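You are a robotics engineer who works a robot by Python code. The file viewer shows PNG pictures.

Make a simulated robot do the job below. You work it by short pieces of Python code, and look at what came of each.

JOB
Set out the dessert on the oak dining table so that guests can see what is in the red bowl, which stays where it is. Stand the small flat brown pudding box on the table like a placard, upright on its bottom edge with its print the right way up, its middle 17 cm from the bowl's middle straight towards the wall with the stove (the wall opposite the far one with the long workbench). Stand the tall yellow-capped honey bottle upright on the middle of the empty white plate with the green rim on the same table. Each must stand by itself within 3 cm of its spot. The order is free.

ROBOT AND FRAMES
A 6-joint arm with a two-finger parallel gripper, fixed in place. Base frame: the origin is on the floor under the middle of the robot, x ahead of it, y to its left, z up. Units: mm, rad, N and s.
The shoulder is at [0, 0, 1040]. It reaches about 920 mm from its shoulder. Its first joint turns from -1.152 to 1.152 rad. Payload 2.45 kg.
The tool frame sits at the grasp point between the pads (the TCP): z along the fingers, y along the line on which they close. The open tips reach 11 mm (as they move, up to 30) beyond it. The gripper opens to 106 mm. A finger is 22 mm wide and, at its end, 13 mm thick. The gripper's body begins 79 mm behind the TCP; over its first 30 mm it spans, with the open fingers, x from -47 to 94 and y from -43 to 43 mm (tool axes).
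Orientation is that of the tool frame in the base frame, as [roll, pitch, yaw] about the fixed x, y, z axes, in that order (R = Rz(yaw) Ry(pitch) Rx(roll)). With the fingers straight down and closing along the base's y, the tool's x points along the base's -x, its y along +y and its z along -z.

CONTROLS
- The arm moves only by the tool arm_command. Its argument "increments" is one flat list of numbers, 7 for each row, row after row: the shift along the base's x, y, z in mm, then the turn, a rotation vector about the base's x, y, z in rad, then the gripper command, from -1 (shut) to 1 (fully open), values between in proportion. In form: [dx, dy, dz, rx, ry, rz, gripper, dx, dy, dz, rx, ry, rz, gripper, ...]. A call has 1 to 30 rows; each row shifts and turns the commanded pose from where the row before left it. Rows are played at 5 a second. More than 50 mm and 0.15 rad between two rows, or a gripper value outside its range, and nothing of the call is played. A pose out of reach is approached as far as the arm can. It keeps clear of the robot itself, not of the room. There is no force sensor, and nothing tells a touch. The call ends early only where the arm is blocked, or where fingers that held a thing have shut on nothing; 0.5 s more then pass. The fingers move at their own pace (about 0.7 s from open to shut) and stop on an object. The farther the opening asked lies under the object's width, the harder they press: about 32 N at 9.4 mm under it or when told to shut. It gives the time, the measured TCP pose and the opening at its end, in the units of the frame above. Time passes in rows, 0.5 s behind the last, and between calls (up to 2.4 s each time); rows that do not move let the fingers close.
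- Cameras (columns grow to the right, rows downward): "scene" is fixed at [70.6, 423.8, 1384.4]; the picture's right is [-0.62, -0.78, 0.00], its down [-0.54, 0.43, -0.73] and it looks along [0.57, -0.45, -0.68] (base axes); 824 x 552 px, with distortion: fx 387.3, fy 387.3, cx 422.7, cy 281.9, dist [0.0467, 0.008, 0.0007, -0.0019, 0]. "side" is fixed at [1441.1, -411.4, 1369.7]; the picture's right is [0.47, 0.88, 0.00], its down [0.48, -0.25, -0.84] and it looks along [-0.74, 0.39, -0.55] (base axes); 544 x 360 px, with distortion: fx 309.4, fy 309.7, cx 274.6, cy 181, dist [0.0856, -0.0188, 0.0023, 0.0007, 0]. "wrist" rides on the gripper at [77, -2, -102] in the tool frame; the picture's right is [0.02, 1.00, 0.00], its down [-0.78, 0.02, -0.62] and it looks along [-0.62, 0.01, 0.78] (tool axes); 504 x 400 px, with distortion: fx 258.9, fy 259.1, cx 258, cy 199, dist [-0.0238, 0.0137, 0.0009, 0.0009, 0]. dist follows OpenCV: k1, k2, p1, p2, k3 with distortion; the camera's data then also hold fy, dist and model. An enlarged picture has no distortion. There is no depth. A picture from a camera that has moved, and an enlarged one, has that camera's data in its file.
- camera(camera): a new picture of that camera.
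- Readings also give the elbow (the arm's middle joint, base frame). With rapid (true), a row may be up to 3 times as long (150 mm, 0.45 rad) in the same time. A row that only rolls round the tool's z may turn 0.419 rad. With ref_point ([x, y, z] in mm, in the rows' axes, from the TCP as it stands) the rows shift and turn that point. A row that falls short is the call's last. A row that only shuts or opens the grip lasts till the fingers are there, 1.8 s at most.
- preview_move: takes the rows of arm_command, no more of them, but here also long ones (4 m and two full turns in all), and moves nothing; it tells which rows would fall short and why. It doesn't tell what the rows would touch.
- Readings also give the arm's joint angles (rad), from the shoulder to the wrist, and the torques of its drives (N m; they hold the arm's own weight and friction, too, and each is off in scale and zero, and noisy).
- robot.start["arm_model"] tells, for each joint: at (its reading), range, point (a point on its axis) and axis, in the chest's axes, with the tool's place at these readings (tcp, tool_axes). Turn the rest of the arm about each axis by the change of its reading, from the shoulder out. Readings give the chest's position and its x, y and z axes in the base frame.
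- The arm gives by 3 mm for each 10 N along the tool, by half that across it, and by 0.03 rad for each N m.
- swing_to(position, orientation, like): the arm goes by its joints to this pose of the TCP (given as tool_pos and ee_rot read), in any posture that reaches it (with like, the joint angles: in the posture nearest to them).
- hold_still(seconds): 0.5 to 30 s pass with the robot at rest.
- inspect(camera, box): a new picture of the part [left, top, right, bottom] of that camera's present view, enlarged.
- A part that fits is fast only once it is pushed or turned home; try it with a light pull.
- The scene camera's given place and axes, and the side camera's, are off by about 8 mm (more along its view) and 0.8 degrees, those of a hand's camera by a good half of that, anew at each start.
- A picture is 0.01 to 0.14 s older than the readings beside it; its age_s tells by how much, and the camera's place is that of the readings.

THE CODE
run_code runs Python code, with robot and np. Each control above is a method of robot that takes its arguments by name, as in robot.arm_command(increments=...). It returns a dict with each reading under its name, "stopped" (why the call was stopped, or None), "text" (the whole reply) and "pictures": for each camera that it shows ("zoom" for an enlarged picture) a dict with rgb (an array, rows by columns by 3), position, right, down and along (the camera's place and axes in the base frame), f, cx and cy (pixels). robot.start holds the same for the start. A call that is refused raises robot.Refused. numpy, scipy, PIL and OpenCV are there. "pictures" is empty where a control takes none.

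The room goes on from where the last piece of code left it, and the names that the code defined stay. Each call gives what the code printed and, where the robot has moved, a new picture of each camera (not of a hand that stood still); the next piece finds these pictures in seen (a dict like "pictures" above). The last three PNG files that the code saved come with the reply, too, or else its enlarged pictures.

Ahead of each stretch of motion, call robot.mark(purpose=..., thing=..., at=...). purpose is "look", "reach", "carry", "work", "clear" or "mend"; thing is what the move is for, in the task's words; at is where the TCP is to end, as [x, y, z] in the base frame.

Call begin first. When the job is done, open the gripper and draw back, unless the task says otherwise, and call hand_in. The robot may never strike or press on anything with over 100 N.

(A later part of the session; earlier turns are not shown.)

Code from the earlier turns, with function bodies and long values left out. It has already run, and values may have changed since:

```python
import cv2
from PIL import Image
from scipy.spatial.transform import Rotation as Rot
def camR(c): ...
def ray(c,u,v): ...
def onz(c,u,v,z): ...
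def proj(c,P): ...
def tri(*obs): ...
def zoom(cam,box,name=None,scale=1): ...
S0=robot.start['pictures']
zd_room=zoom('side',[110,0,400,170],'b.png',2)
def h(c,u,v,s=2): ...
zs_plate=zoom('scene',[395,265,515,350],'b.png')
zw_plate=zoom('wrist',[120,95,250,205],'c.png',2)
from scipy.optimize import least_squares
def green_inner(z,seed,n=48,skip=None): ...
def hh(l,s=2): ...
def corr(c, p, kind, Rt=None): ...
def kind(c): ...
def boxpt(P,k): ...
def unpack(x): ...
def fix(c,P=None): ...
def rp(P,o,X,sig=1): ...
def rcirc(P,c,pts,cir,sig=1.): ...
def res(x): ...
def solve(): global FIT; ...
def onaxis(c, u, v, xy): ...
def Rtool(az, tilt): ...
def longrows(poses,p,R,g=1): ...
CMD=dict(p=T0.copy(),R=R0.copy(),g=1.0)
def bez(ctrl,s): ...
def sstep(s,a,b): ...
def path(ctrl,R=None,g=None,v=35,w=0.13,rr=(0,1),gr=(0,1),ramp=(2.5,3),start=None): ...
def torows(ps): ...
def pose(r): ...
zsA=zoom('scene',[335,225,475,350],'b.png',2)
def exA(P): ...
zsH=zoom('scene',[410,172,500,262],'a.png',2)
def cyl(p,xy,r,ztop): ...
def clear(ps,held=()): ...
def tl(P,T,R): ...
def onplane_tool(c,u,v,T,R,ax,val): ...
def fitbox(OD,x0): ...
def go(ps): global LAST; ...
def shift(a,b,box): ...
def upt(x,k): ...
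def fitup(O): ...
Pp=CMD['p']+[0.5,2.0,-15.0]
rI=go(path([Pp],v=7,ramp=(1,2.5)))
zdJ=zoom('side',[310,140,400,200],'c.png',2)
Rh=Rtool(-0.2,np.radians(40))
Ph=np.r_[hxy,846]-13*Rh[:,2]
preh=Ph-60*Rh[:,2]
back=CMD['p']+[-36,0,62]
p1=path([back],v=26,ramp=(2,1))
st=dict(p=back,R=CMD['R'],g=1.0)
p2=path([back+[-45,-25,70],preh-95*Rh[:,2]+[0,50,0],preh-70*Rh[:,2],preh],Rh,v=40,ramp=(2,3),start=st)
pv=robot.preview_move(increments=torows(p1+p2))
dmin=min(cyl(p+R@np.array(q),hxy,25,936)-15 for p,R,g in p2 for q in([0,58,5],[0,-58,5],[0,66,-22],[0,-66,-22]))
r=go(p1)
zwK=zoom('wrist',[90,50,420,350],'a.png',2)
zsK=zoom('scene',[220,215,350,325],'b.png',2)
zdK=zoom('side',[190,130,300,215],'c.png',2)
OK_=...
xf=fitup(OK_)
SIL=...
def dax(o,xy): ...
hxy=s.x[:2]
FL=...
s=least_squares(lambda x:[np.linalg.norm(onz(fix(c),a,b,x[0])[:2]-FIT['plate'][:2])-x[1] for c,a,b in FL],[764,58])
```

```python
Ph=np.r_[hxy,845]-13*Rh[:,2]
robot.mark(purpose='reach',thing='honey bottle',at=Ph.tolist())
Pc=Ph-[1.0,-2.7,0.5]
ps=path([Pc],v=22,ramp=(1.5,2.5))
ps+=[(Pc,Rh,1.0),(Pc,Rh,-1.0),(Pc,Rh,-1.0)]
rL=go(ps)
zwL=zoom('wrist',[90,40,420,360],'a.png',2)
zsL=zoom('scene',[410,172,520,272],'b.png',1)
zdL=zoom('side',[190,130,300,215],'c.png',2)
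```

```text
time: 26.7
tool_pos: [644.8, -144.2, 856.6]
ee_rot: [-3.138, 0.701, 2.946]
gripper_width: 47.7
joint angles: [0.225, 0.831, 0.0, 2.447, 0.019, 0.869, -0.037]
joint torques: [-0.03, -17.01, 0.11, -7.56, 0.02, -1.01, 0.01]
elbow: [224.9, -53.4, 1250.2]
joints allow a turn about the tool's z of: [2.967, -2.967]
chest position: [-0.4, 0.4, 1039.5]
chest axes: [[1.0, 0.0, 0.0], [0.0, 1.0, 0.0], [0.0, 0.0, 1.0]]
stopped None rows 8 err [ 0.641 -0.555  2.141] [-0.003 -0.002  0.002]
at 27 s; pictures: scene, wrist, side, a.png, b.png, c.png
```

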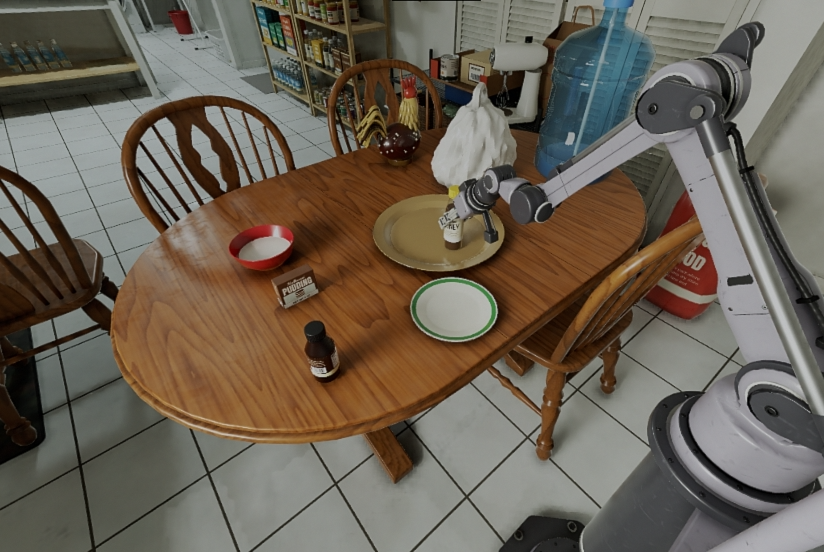

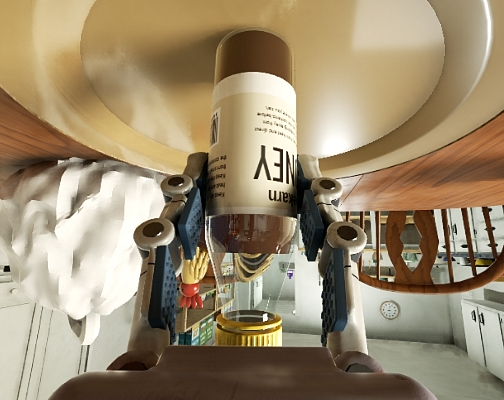

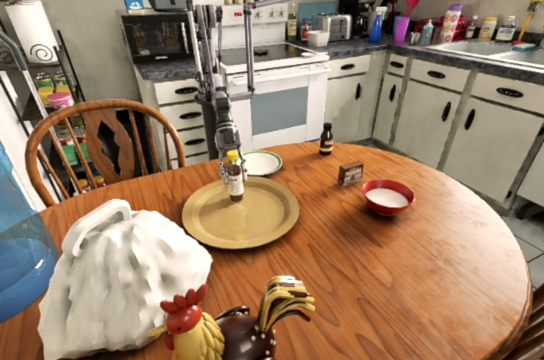

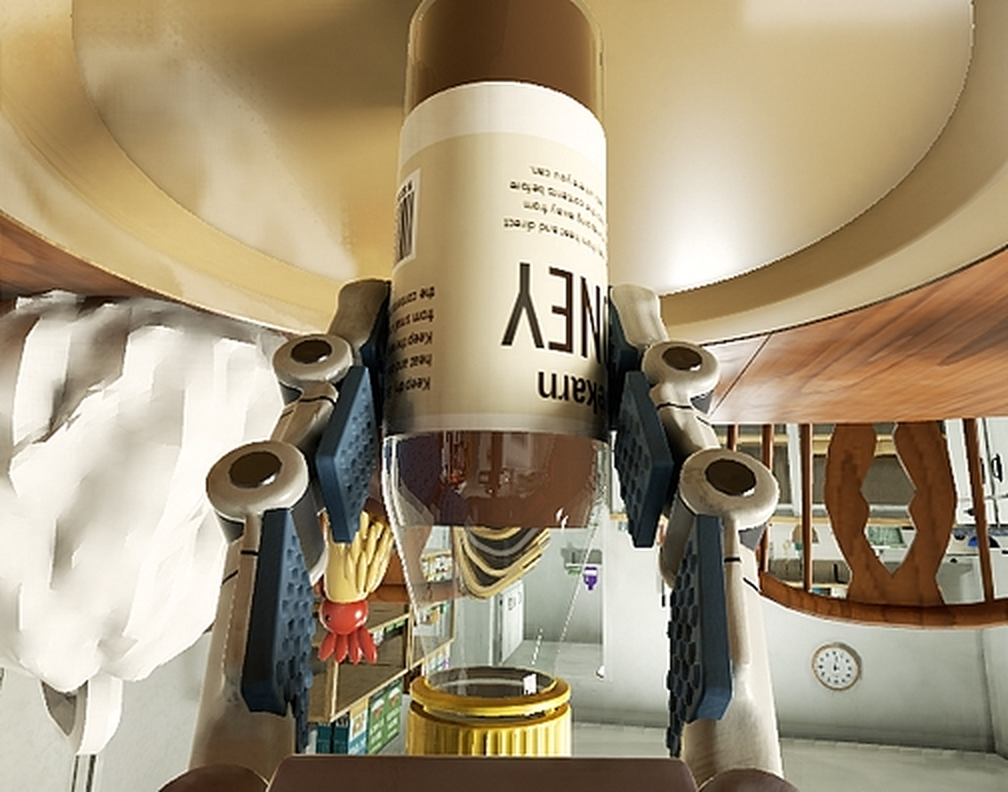

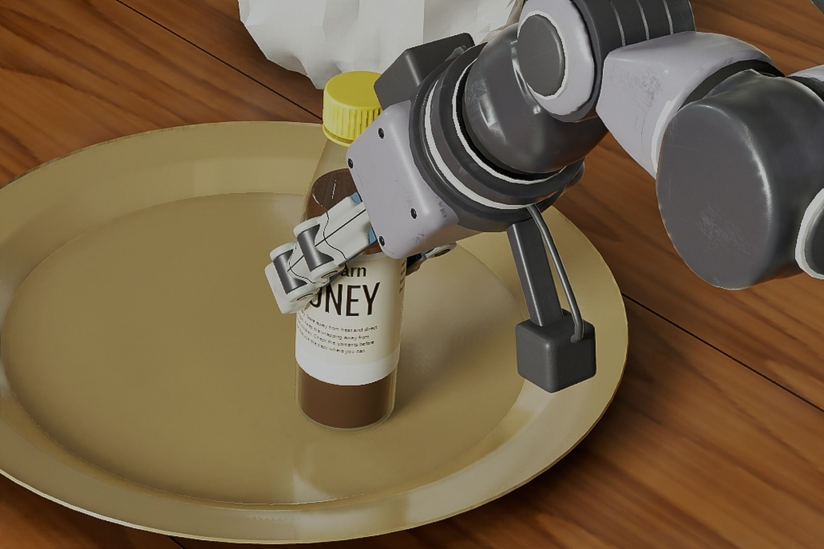

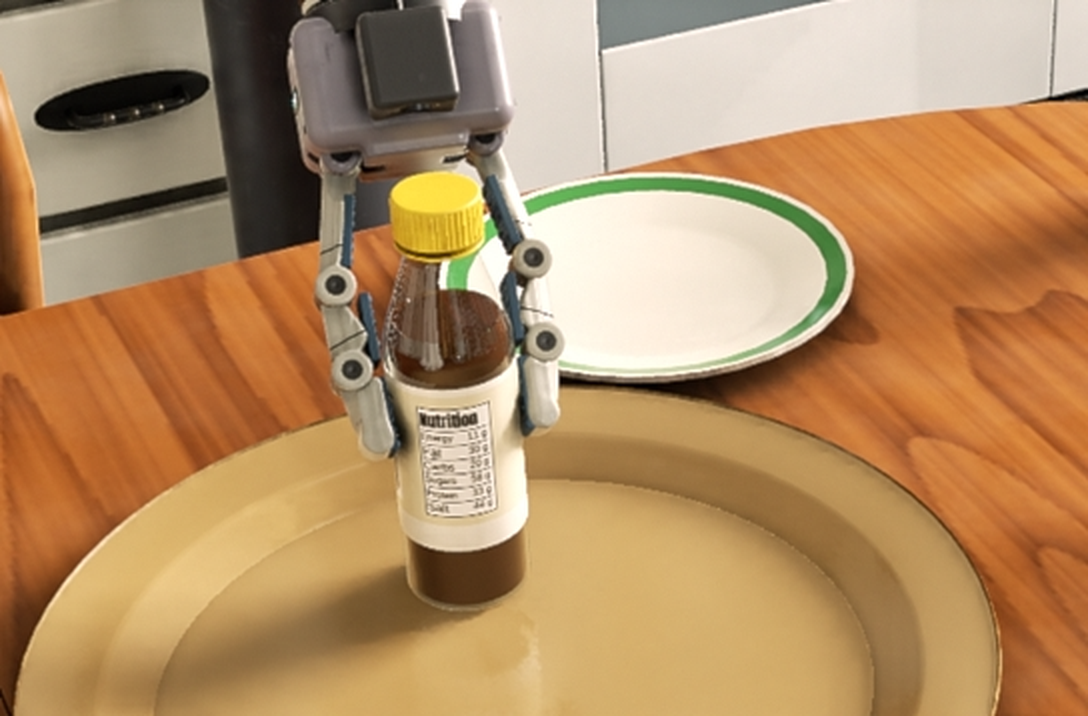

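```python
TL_,RL=pose(rL)
RIM=[h(zdK,20,680),h(zdK,300,425),h(zdK,560,383),h(zdK,800,432),h(zdK,950,545),h(zdK,1001,660)]+[(zsL,a,b) for a,b in [(250,122),(100,143),(0,190),(628,330),(550,470),(300,543),(100,519)]]
s=least_squares(lambda x:[np.linalg.norm(onz(fix(c),a,b,x[2])[:2]-x[:2])-x[3] for c,a,b in RIM],[700,-140,785,170]);print('platter',s.x,s.fun); plat=s.x
base_t=RL.T@(np.array([hxy[0]+0.3,hxy[1]+2.0,765.7])-TL_)
Rq=Rot.from_rotvec([0,0,0.2]).as_matrix()@Rh
Pq=np.r_[FIT['plate'][:2],765.2]-Rq@base_t; print(base_t,Pq)
above=Pq+[0,0,10]
ps=path([CMD['p']+[0,0,72],above+[8,-8,58],above],Rq,v=24,ramp=(3,3))
bs=[p+R@base_t for p,R,g in ps]
print([(round(np.linalg.norm(b[:2]-plat[:2])),round(b[2])) for b in bs])
assert all(b[2]>plat[2]+15 for b in bs if abs(np.linalg.norm(b[:2]-plat[:2])-plat[3]+15)<50)
pv=robot.preview_move(increments=torows(ps)); print(pv['text']); assert 'every row is in reach' in pv['text']
robot.mark(purpose='carry',thing='honey bottle',at=Pq.tolist())
rM=go(ps)
zwM=zoom('wrist',[60,0,450,330],'a.png',2)
zsM=zoom('scene',[395,225,525,350],'b.png',2)
zdM=zoom('side',[212,112,302,185],'c.png',2)
```

```text
platter [ 720.307 -153.995  782.664  177.539] [-1.29   0.9    1.666 -1.61  -3.132  1.372  0.373  1.612 -0.671 -1.301
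  0.609  0.146  1.326]
[51.727  0.219 75.29 ] [472.567  10.644 856.125]
[(68, 767), (71, 778), (81, 792), (98, 804), (118, 811), (139, 815), (161, 818), (183, 818), (205, 817), (227, 814), (248, 808), (269, 800), (284, 788), (289, 779), (290, 775)]
every row is in reach
time: 30.1
tool_pos: [472.4, 11.2, 869.7]
ee_rot: [-3.141, 0.703, 3.14]
gripper_width: 47.7
joint angles: [-0.031, 0.478, 0.0, 2.85, -0.028, 0.867, 0.042]
joint torques: [-0.12, -11.4, 0.12, -5.54, -0.08, -1.42, 0.03]
elbow: [141.4, 3.7, 1315.0]
joints allow a turn about the tool's z of: [2.967, -2.967]
chest position: [-0.4, 0.4, 1039.5]
chest axes: [[1.0, 0.0, 0.0], [0.0, 1.0, 0.0], [0.0, 0.0, 1.0]]
stopped None rows 15 err [-0.167  0.556  3.575] [-0.    -0.005 -0.002]
at 30 s; pictures: scene, wrist, side, a.png, b.png, c.png
```

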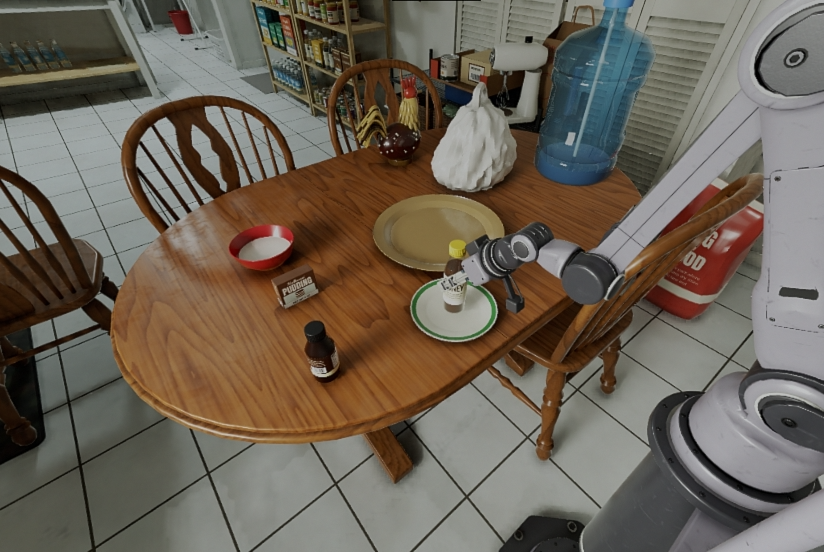

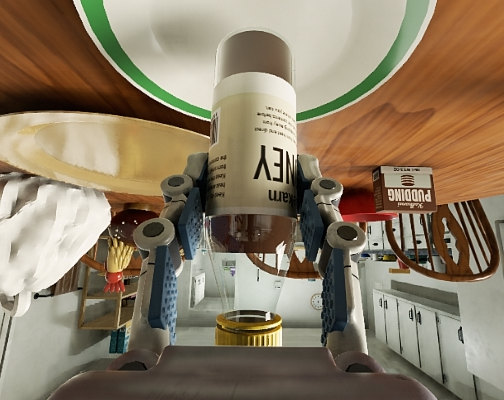

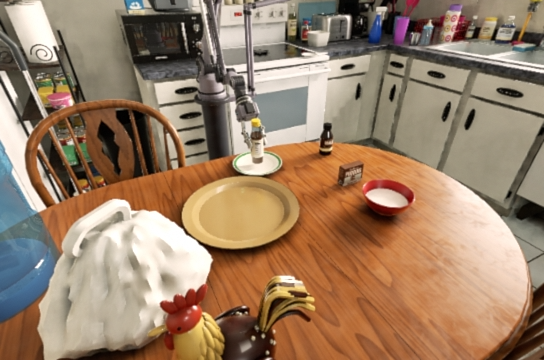

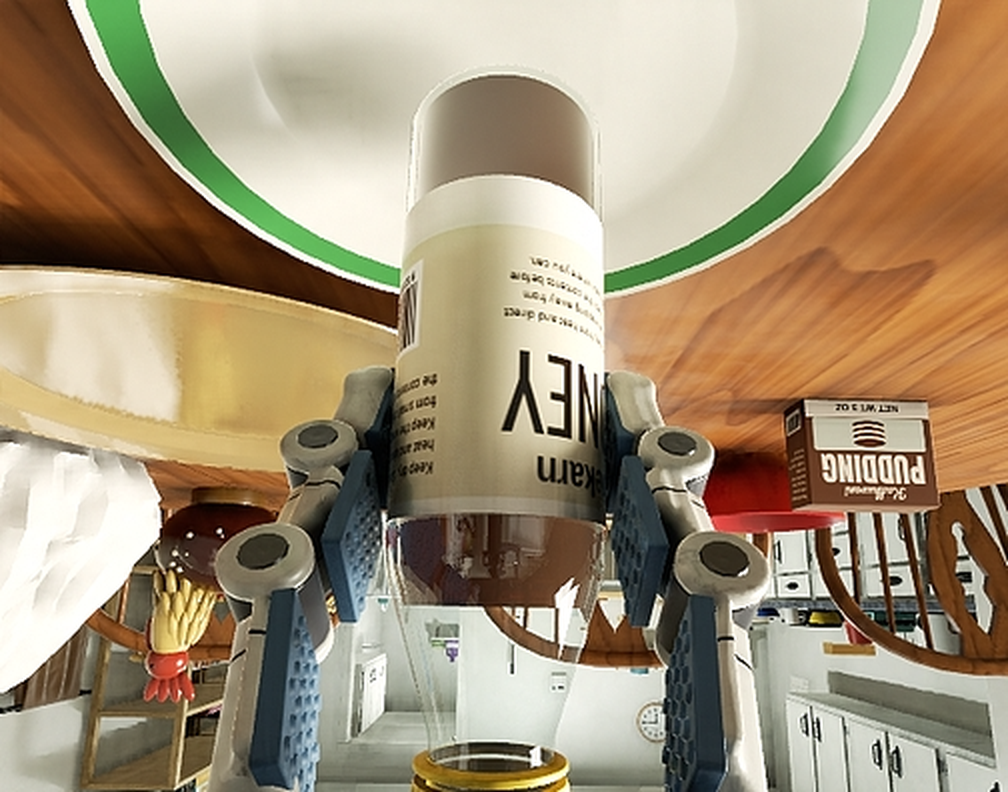

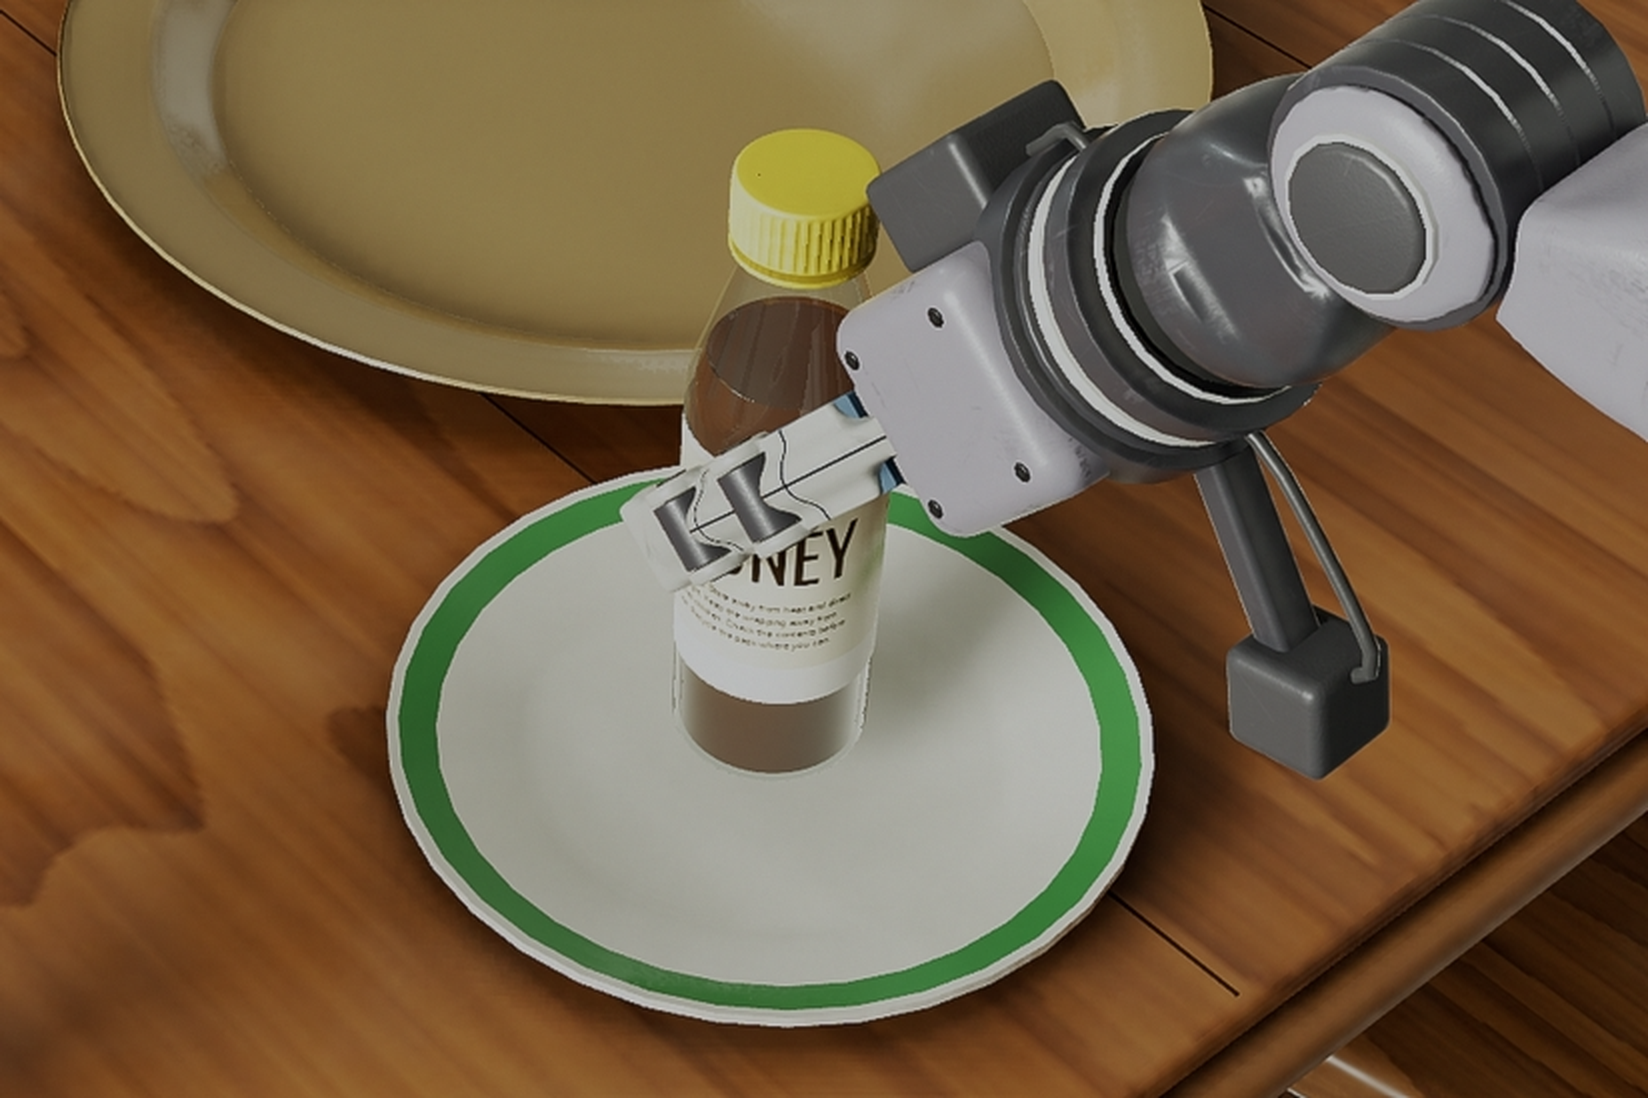

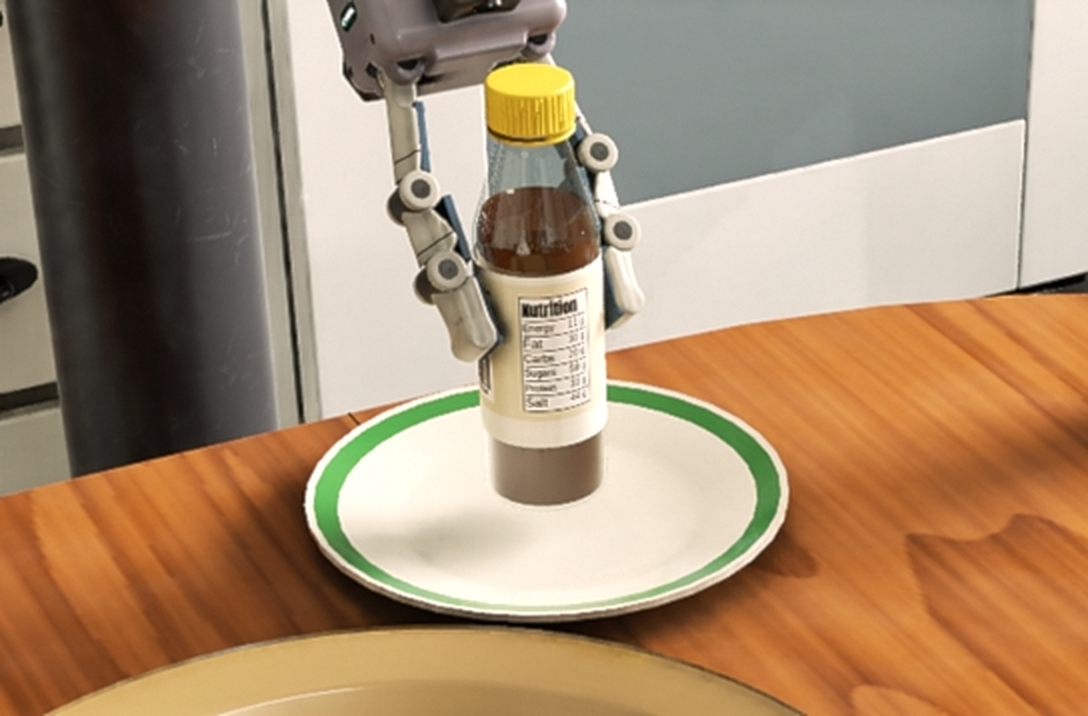

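```python
TM,RM=pose(rM)
cap,e=tri(h(fix(zsM),807,172),h(fix(zdM),529,80)); print('cap',cap,e,'base',TM+RM@base_t,'plate',FIT['plate'])
assert np.linalg.norm(cap[:2]-FIT['plate'][:2])<8
Pd=CMD['p']+[0,0,-15.0]
ps=path([Pd],v=7,ramp=(1,2.5))
pv=robot.preview_move(increments=torows(ps)); print(pv['text']); assert 'every row is in reach' in pv['text']
robot.mark(purpose='carry',thing='honey bottle',at=(TM+[0,0,-15]).tolist())
rN=go(ps)
zwN=zoom('wrist',[150,0,360,130],'a.png',2)
zdN=zoom('side',[212,112,302,185],'c.png',2)
```

```text
cap [480.785  10.607 946.891] [0.22369615247250763, 0.2236961524725273] base [481.613  11.36  778.818] plate [481.337  10.864 773.505  82.607]
every row is in reach
time: 31.0
tool_pos: [472.6, 9.0, 857.5]
ee_rot: [-3.137, 0.709, -3.139]
gripper_width: 47.7
joint angles: [-0.035, 0.534, 0.0, 2.906, -0.033, 0.862, 0.045]
joint torques: [0.38, -9.73, 0.18, -3.74, 0.11, -0.13, -0.01]
elbow: [160.0, 6.6, 1306.8]
joints allow a turn about the tool's z of: [2.967, -2.967]
chest position: [-0.4, 0.4, 1039.5]
chest axes: [[1.0, 0.0, 0.0001], [0.0, 1.0, 0.0], [-0.0001, 0.0, 1.0]]
stopped None rows 4 err [ 0.033 -1.644  6.375] [-0.003 -0.011 -0.   ]
at 31 s; pictures: scene, wrist, side, a.png, c.png
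```

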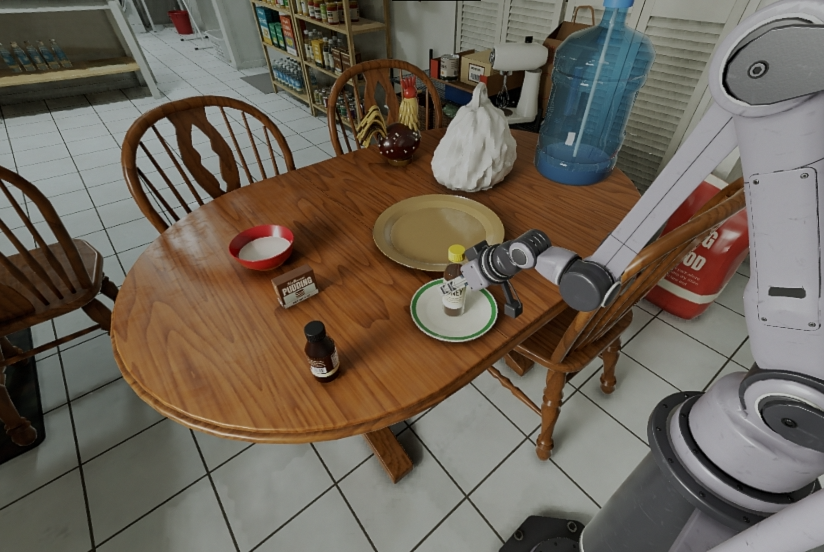

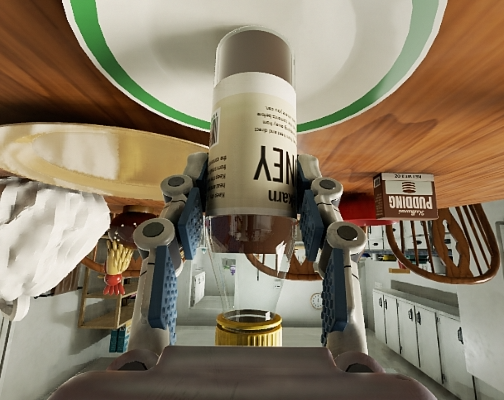

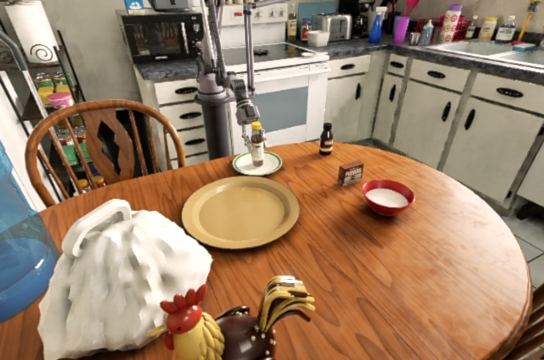

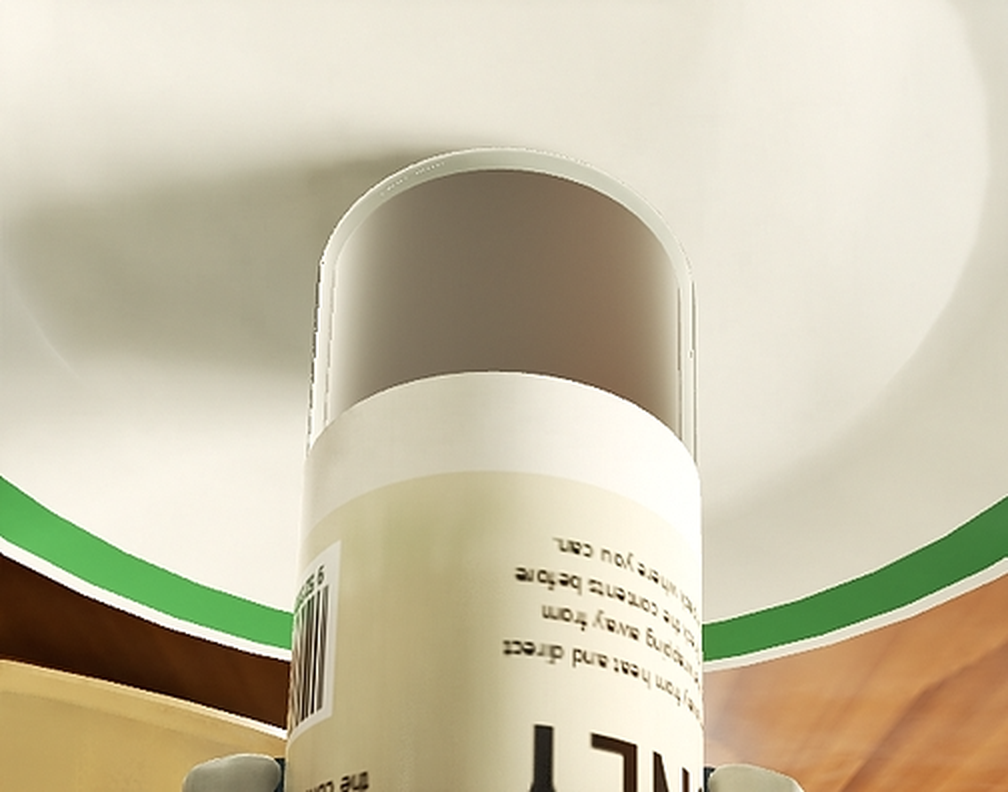

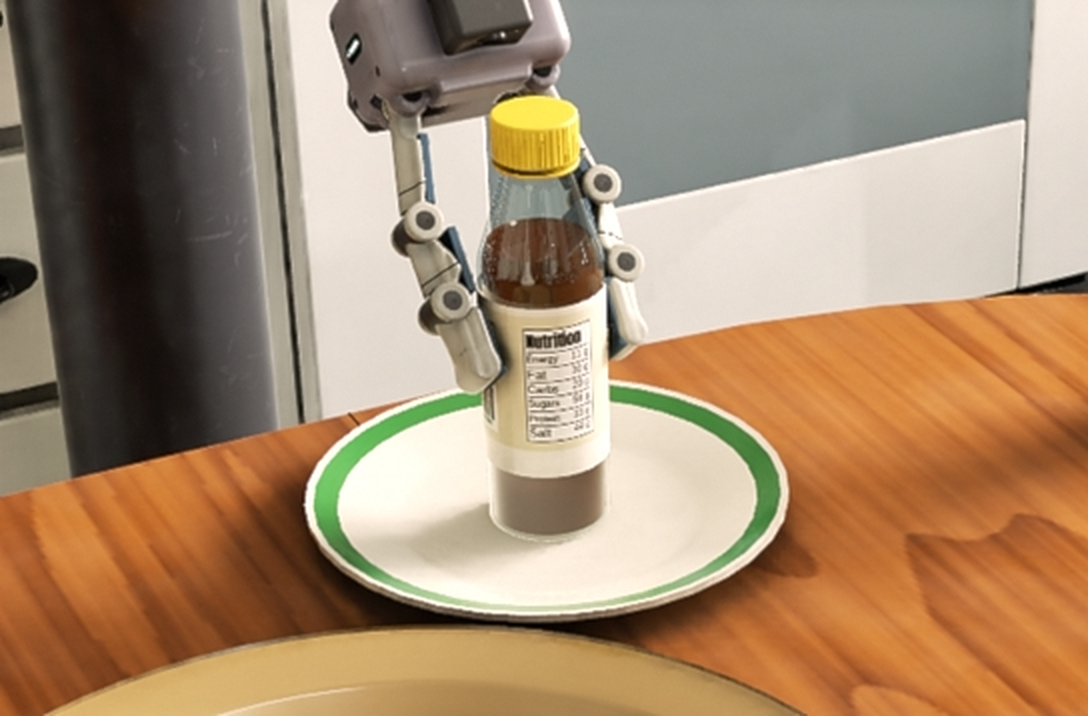

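```python
end=CMD['p']+[-60,0,140]
st=dict(p=CMD['p'],R=CMD['R'],g=1.0)
ps=[(CMD['p'],CMD['R'],1.0),(CMD['p'],CMD['R'],1.0)]+path([CMD['p']+[-18,0,70],end],v=30,ramp=(2.5,2.5),start=st)
pv=robot.preview_move(increments=torows(ps)); print(pv['text']); assert 'every row is in reach' in pv['text']
robot.mark(purpose='clear',thing='honey bottle',at=end.tolist())
rO=go(ps)
zsO=zoom('scene',[395,225,525,350],'a.png',2)
zsO2=zoom('scene',[215,210,385,395],'b.png',1)
zdO=zoom('side',[212,112,302,185],'c.png',2)
```

```text
every row is in reach
time: 33.9
tool_pos: [414.3, 8.5, 993.1]
ee_rot: [-3.136, 0.7, -3.138]
gripper_width: 105.8
joint angles: [-0.033, -0.18, 0.0, 2.25, -0.033, 0.873, 0.044]
joint torques: [-0.51, -6.45, -0.02, -8.55, -0.12, -1.07, 0.06]
elbow: [-59.3, 1.5, 1346.2]
joints allow a turn about the tool's z of: [2.967, -2.967]
chest position: [-0.4, 0.4, 1039.5]
chest axes: [[1.0, 0.0, 0.0], [0.0, 1.0, 0.0], [0.0, 0.0, 1.0]]
stopped None rows 10 err [ 1.733 -2.144  1.975] [-0.004 -0.002 -0.   ]
at 34 s; pictures: scene, wrist, side, a.png, b.png, c.png
```

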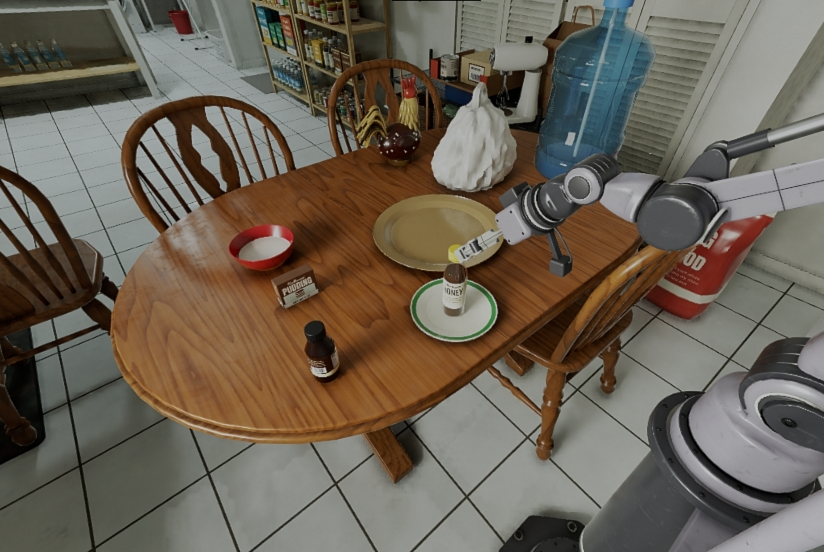

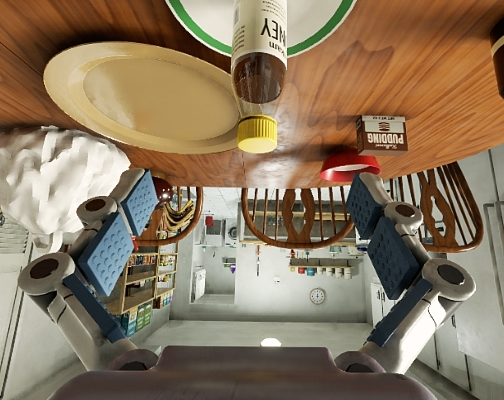

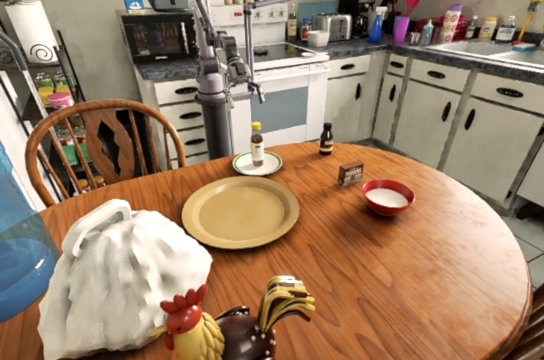

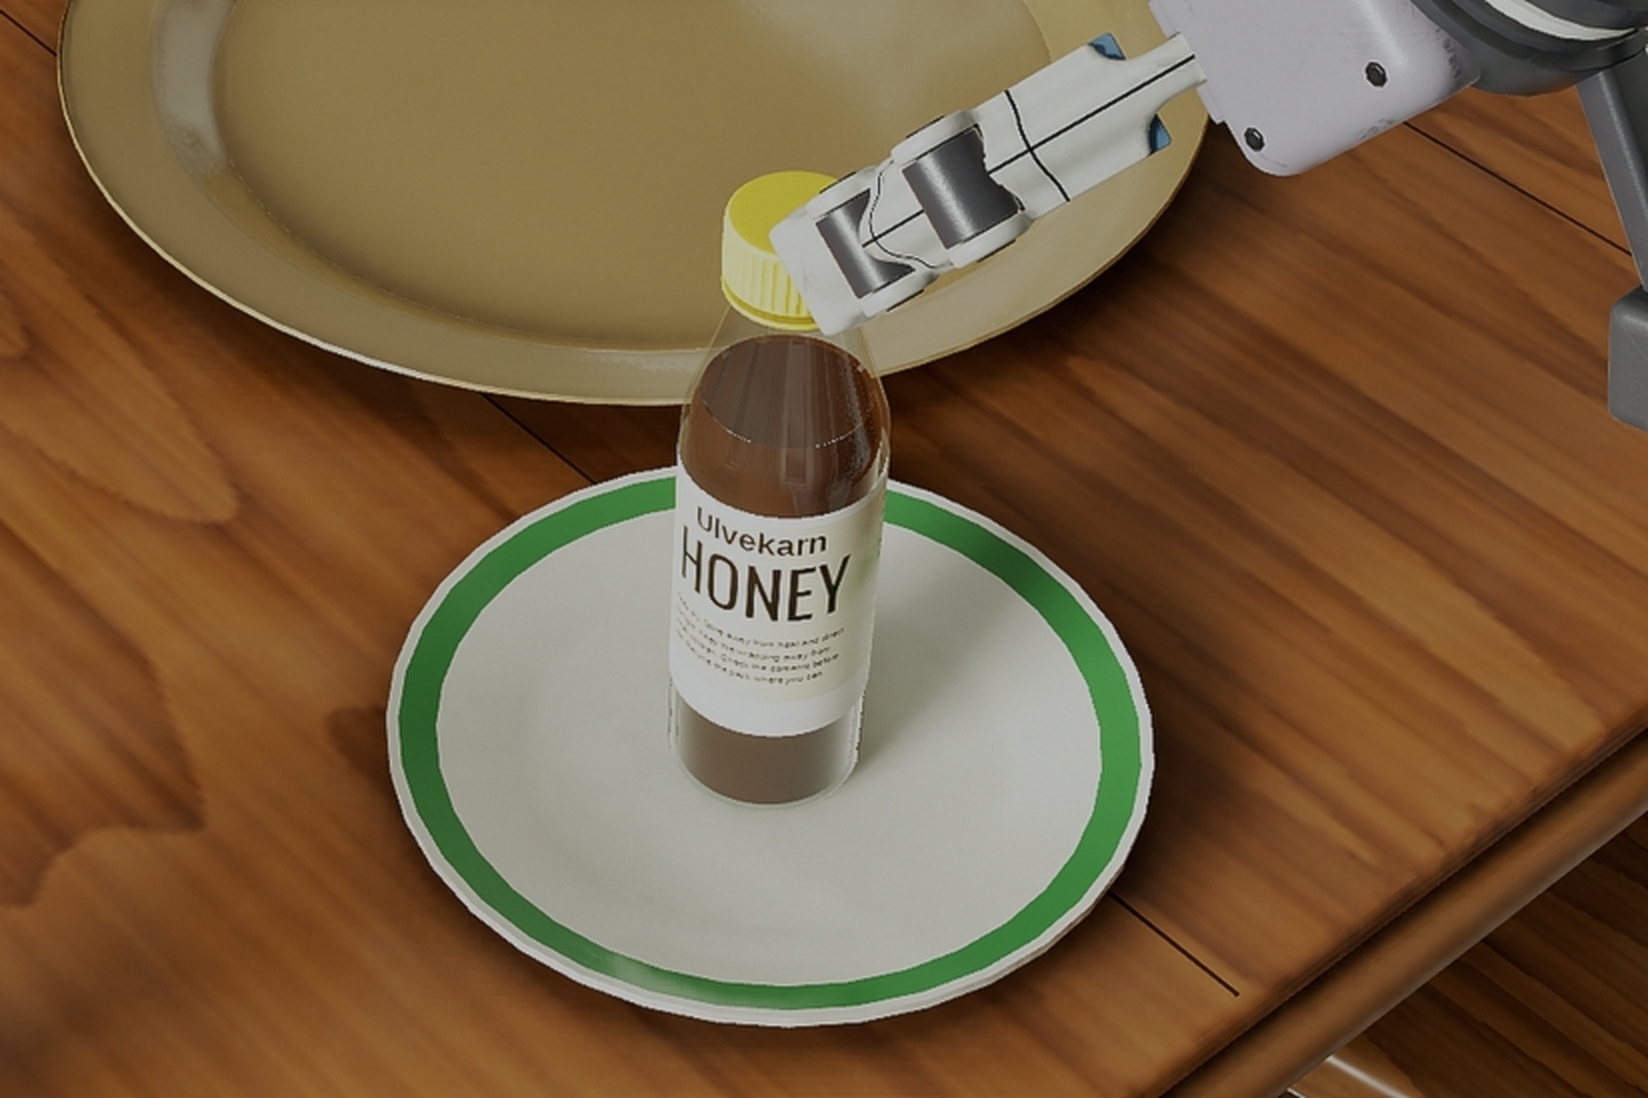

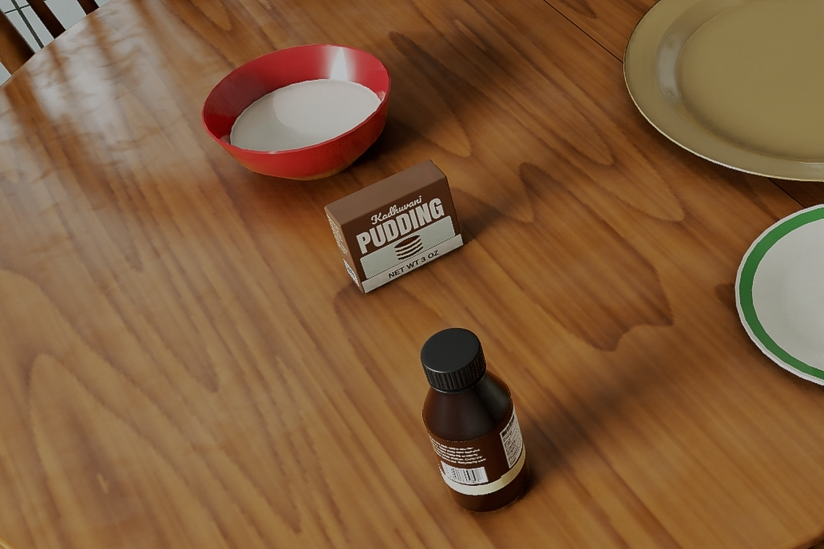

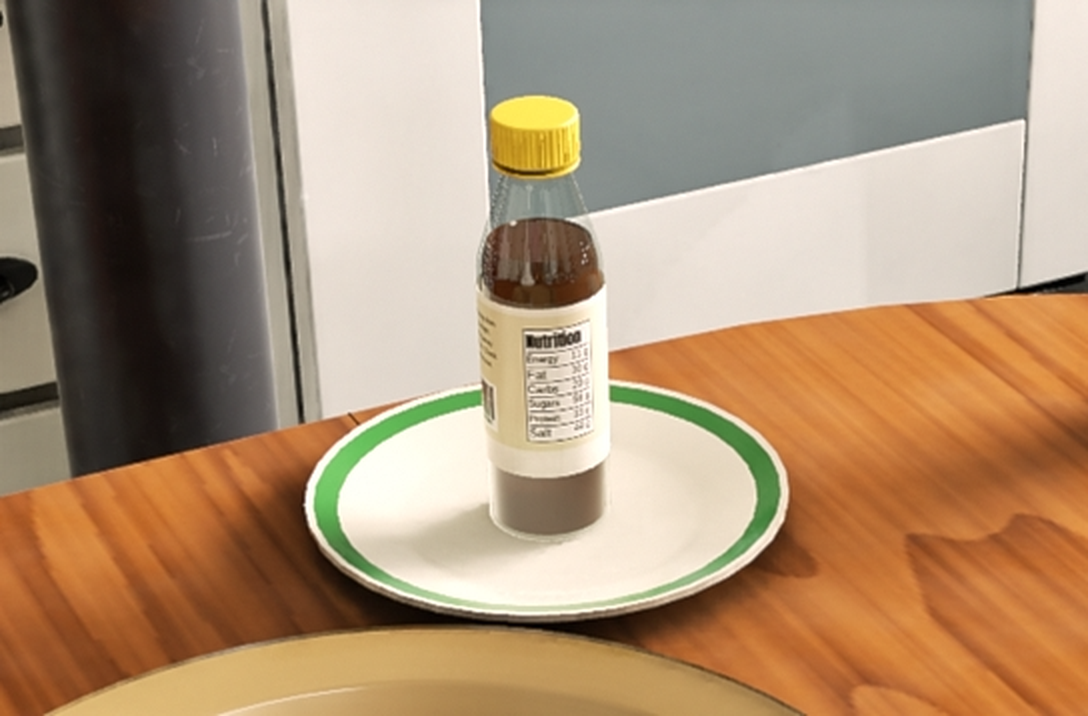

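```python
cap,e=tri(h(fix(zsO),797,215),h(fix(zdO),534,112)); print('honey - plate',cap[:2]-FIT['plate'][:2],cap[2],e)
print('box corners predicted',[proj(fix(zsO2),upt(xf,k))[0].round() for k in ('TLl','TRl','BL','BR')])
# direction of the stove's front, from the oven window's top edge
a=onz(*h(fix(zd_room),524,352),700); b=onz(*h(fix(zd_room),742,320),700); print('stove front direction, deg from y',np.degrees(np.arctan2((b-a)[0],(b-a)[1])))
d=np.abs(cv2.GaussianBlur(seen['scene']['rgb'],(0,0),1).astype(int)-cv2.GaussianBlur(S0['scene']['rgb'],(0,0),1).astype(int)).max(2)
Image.fromarray(np.clip(d*4,0,255).astype(np.uint8)).save('d.png')
```

```text
honey - plate [0.777 0.603] 934.8180459826228 [0.19784770928728224, 0.19784770928712114]
box corners predicted [array([324., 207.]), array([429., 158.]), array([364., 294.]), array([464., 244.])]
stove front direction, deg from y 2.5302423157195078
at 34 s; pictures: d.png
```

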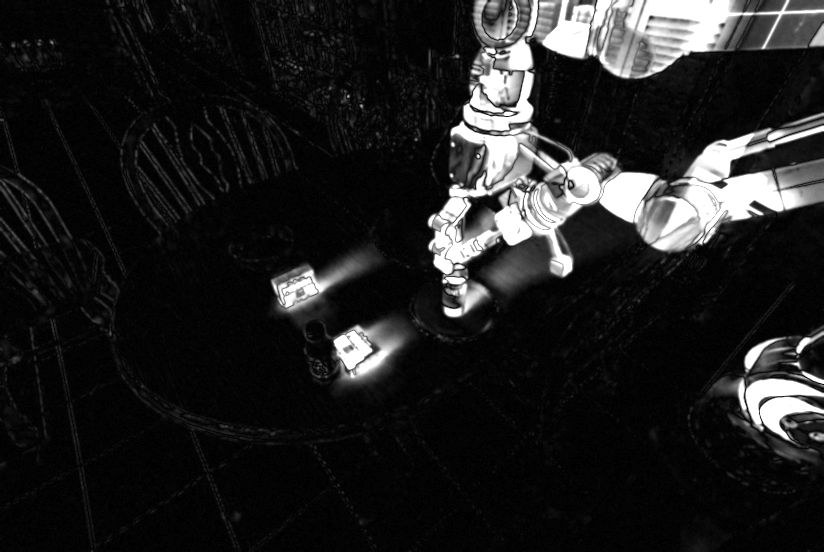

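Request:
hand_in()

```text
Handed in.
```

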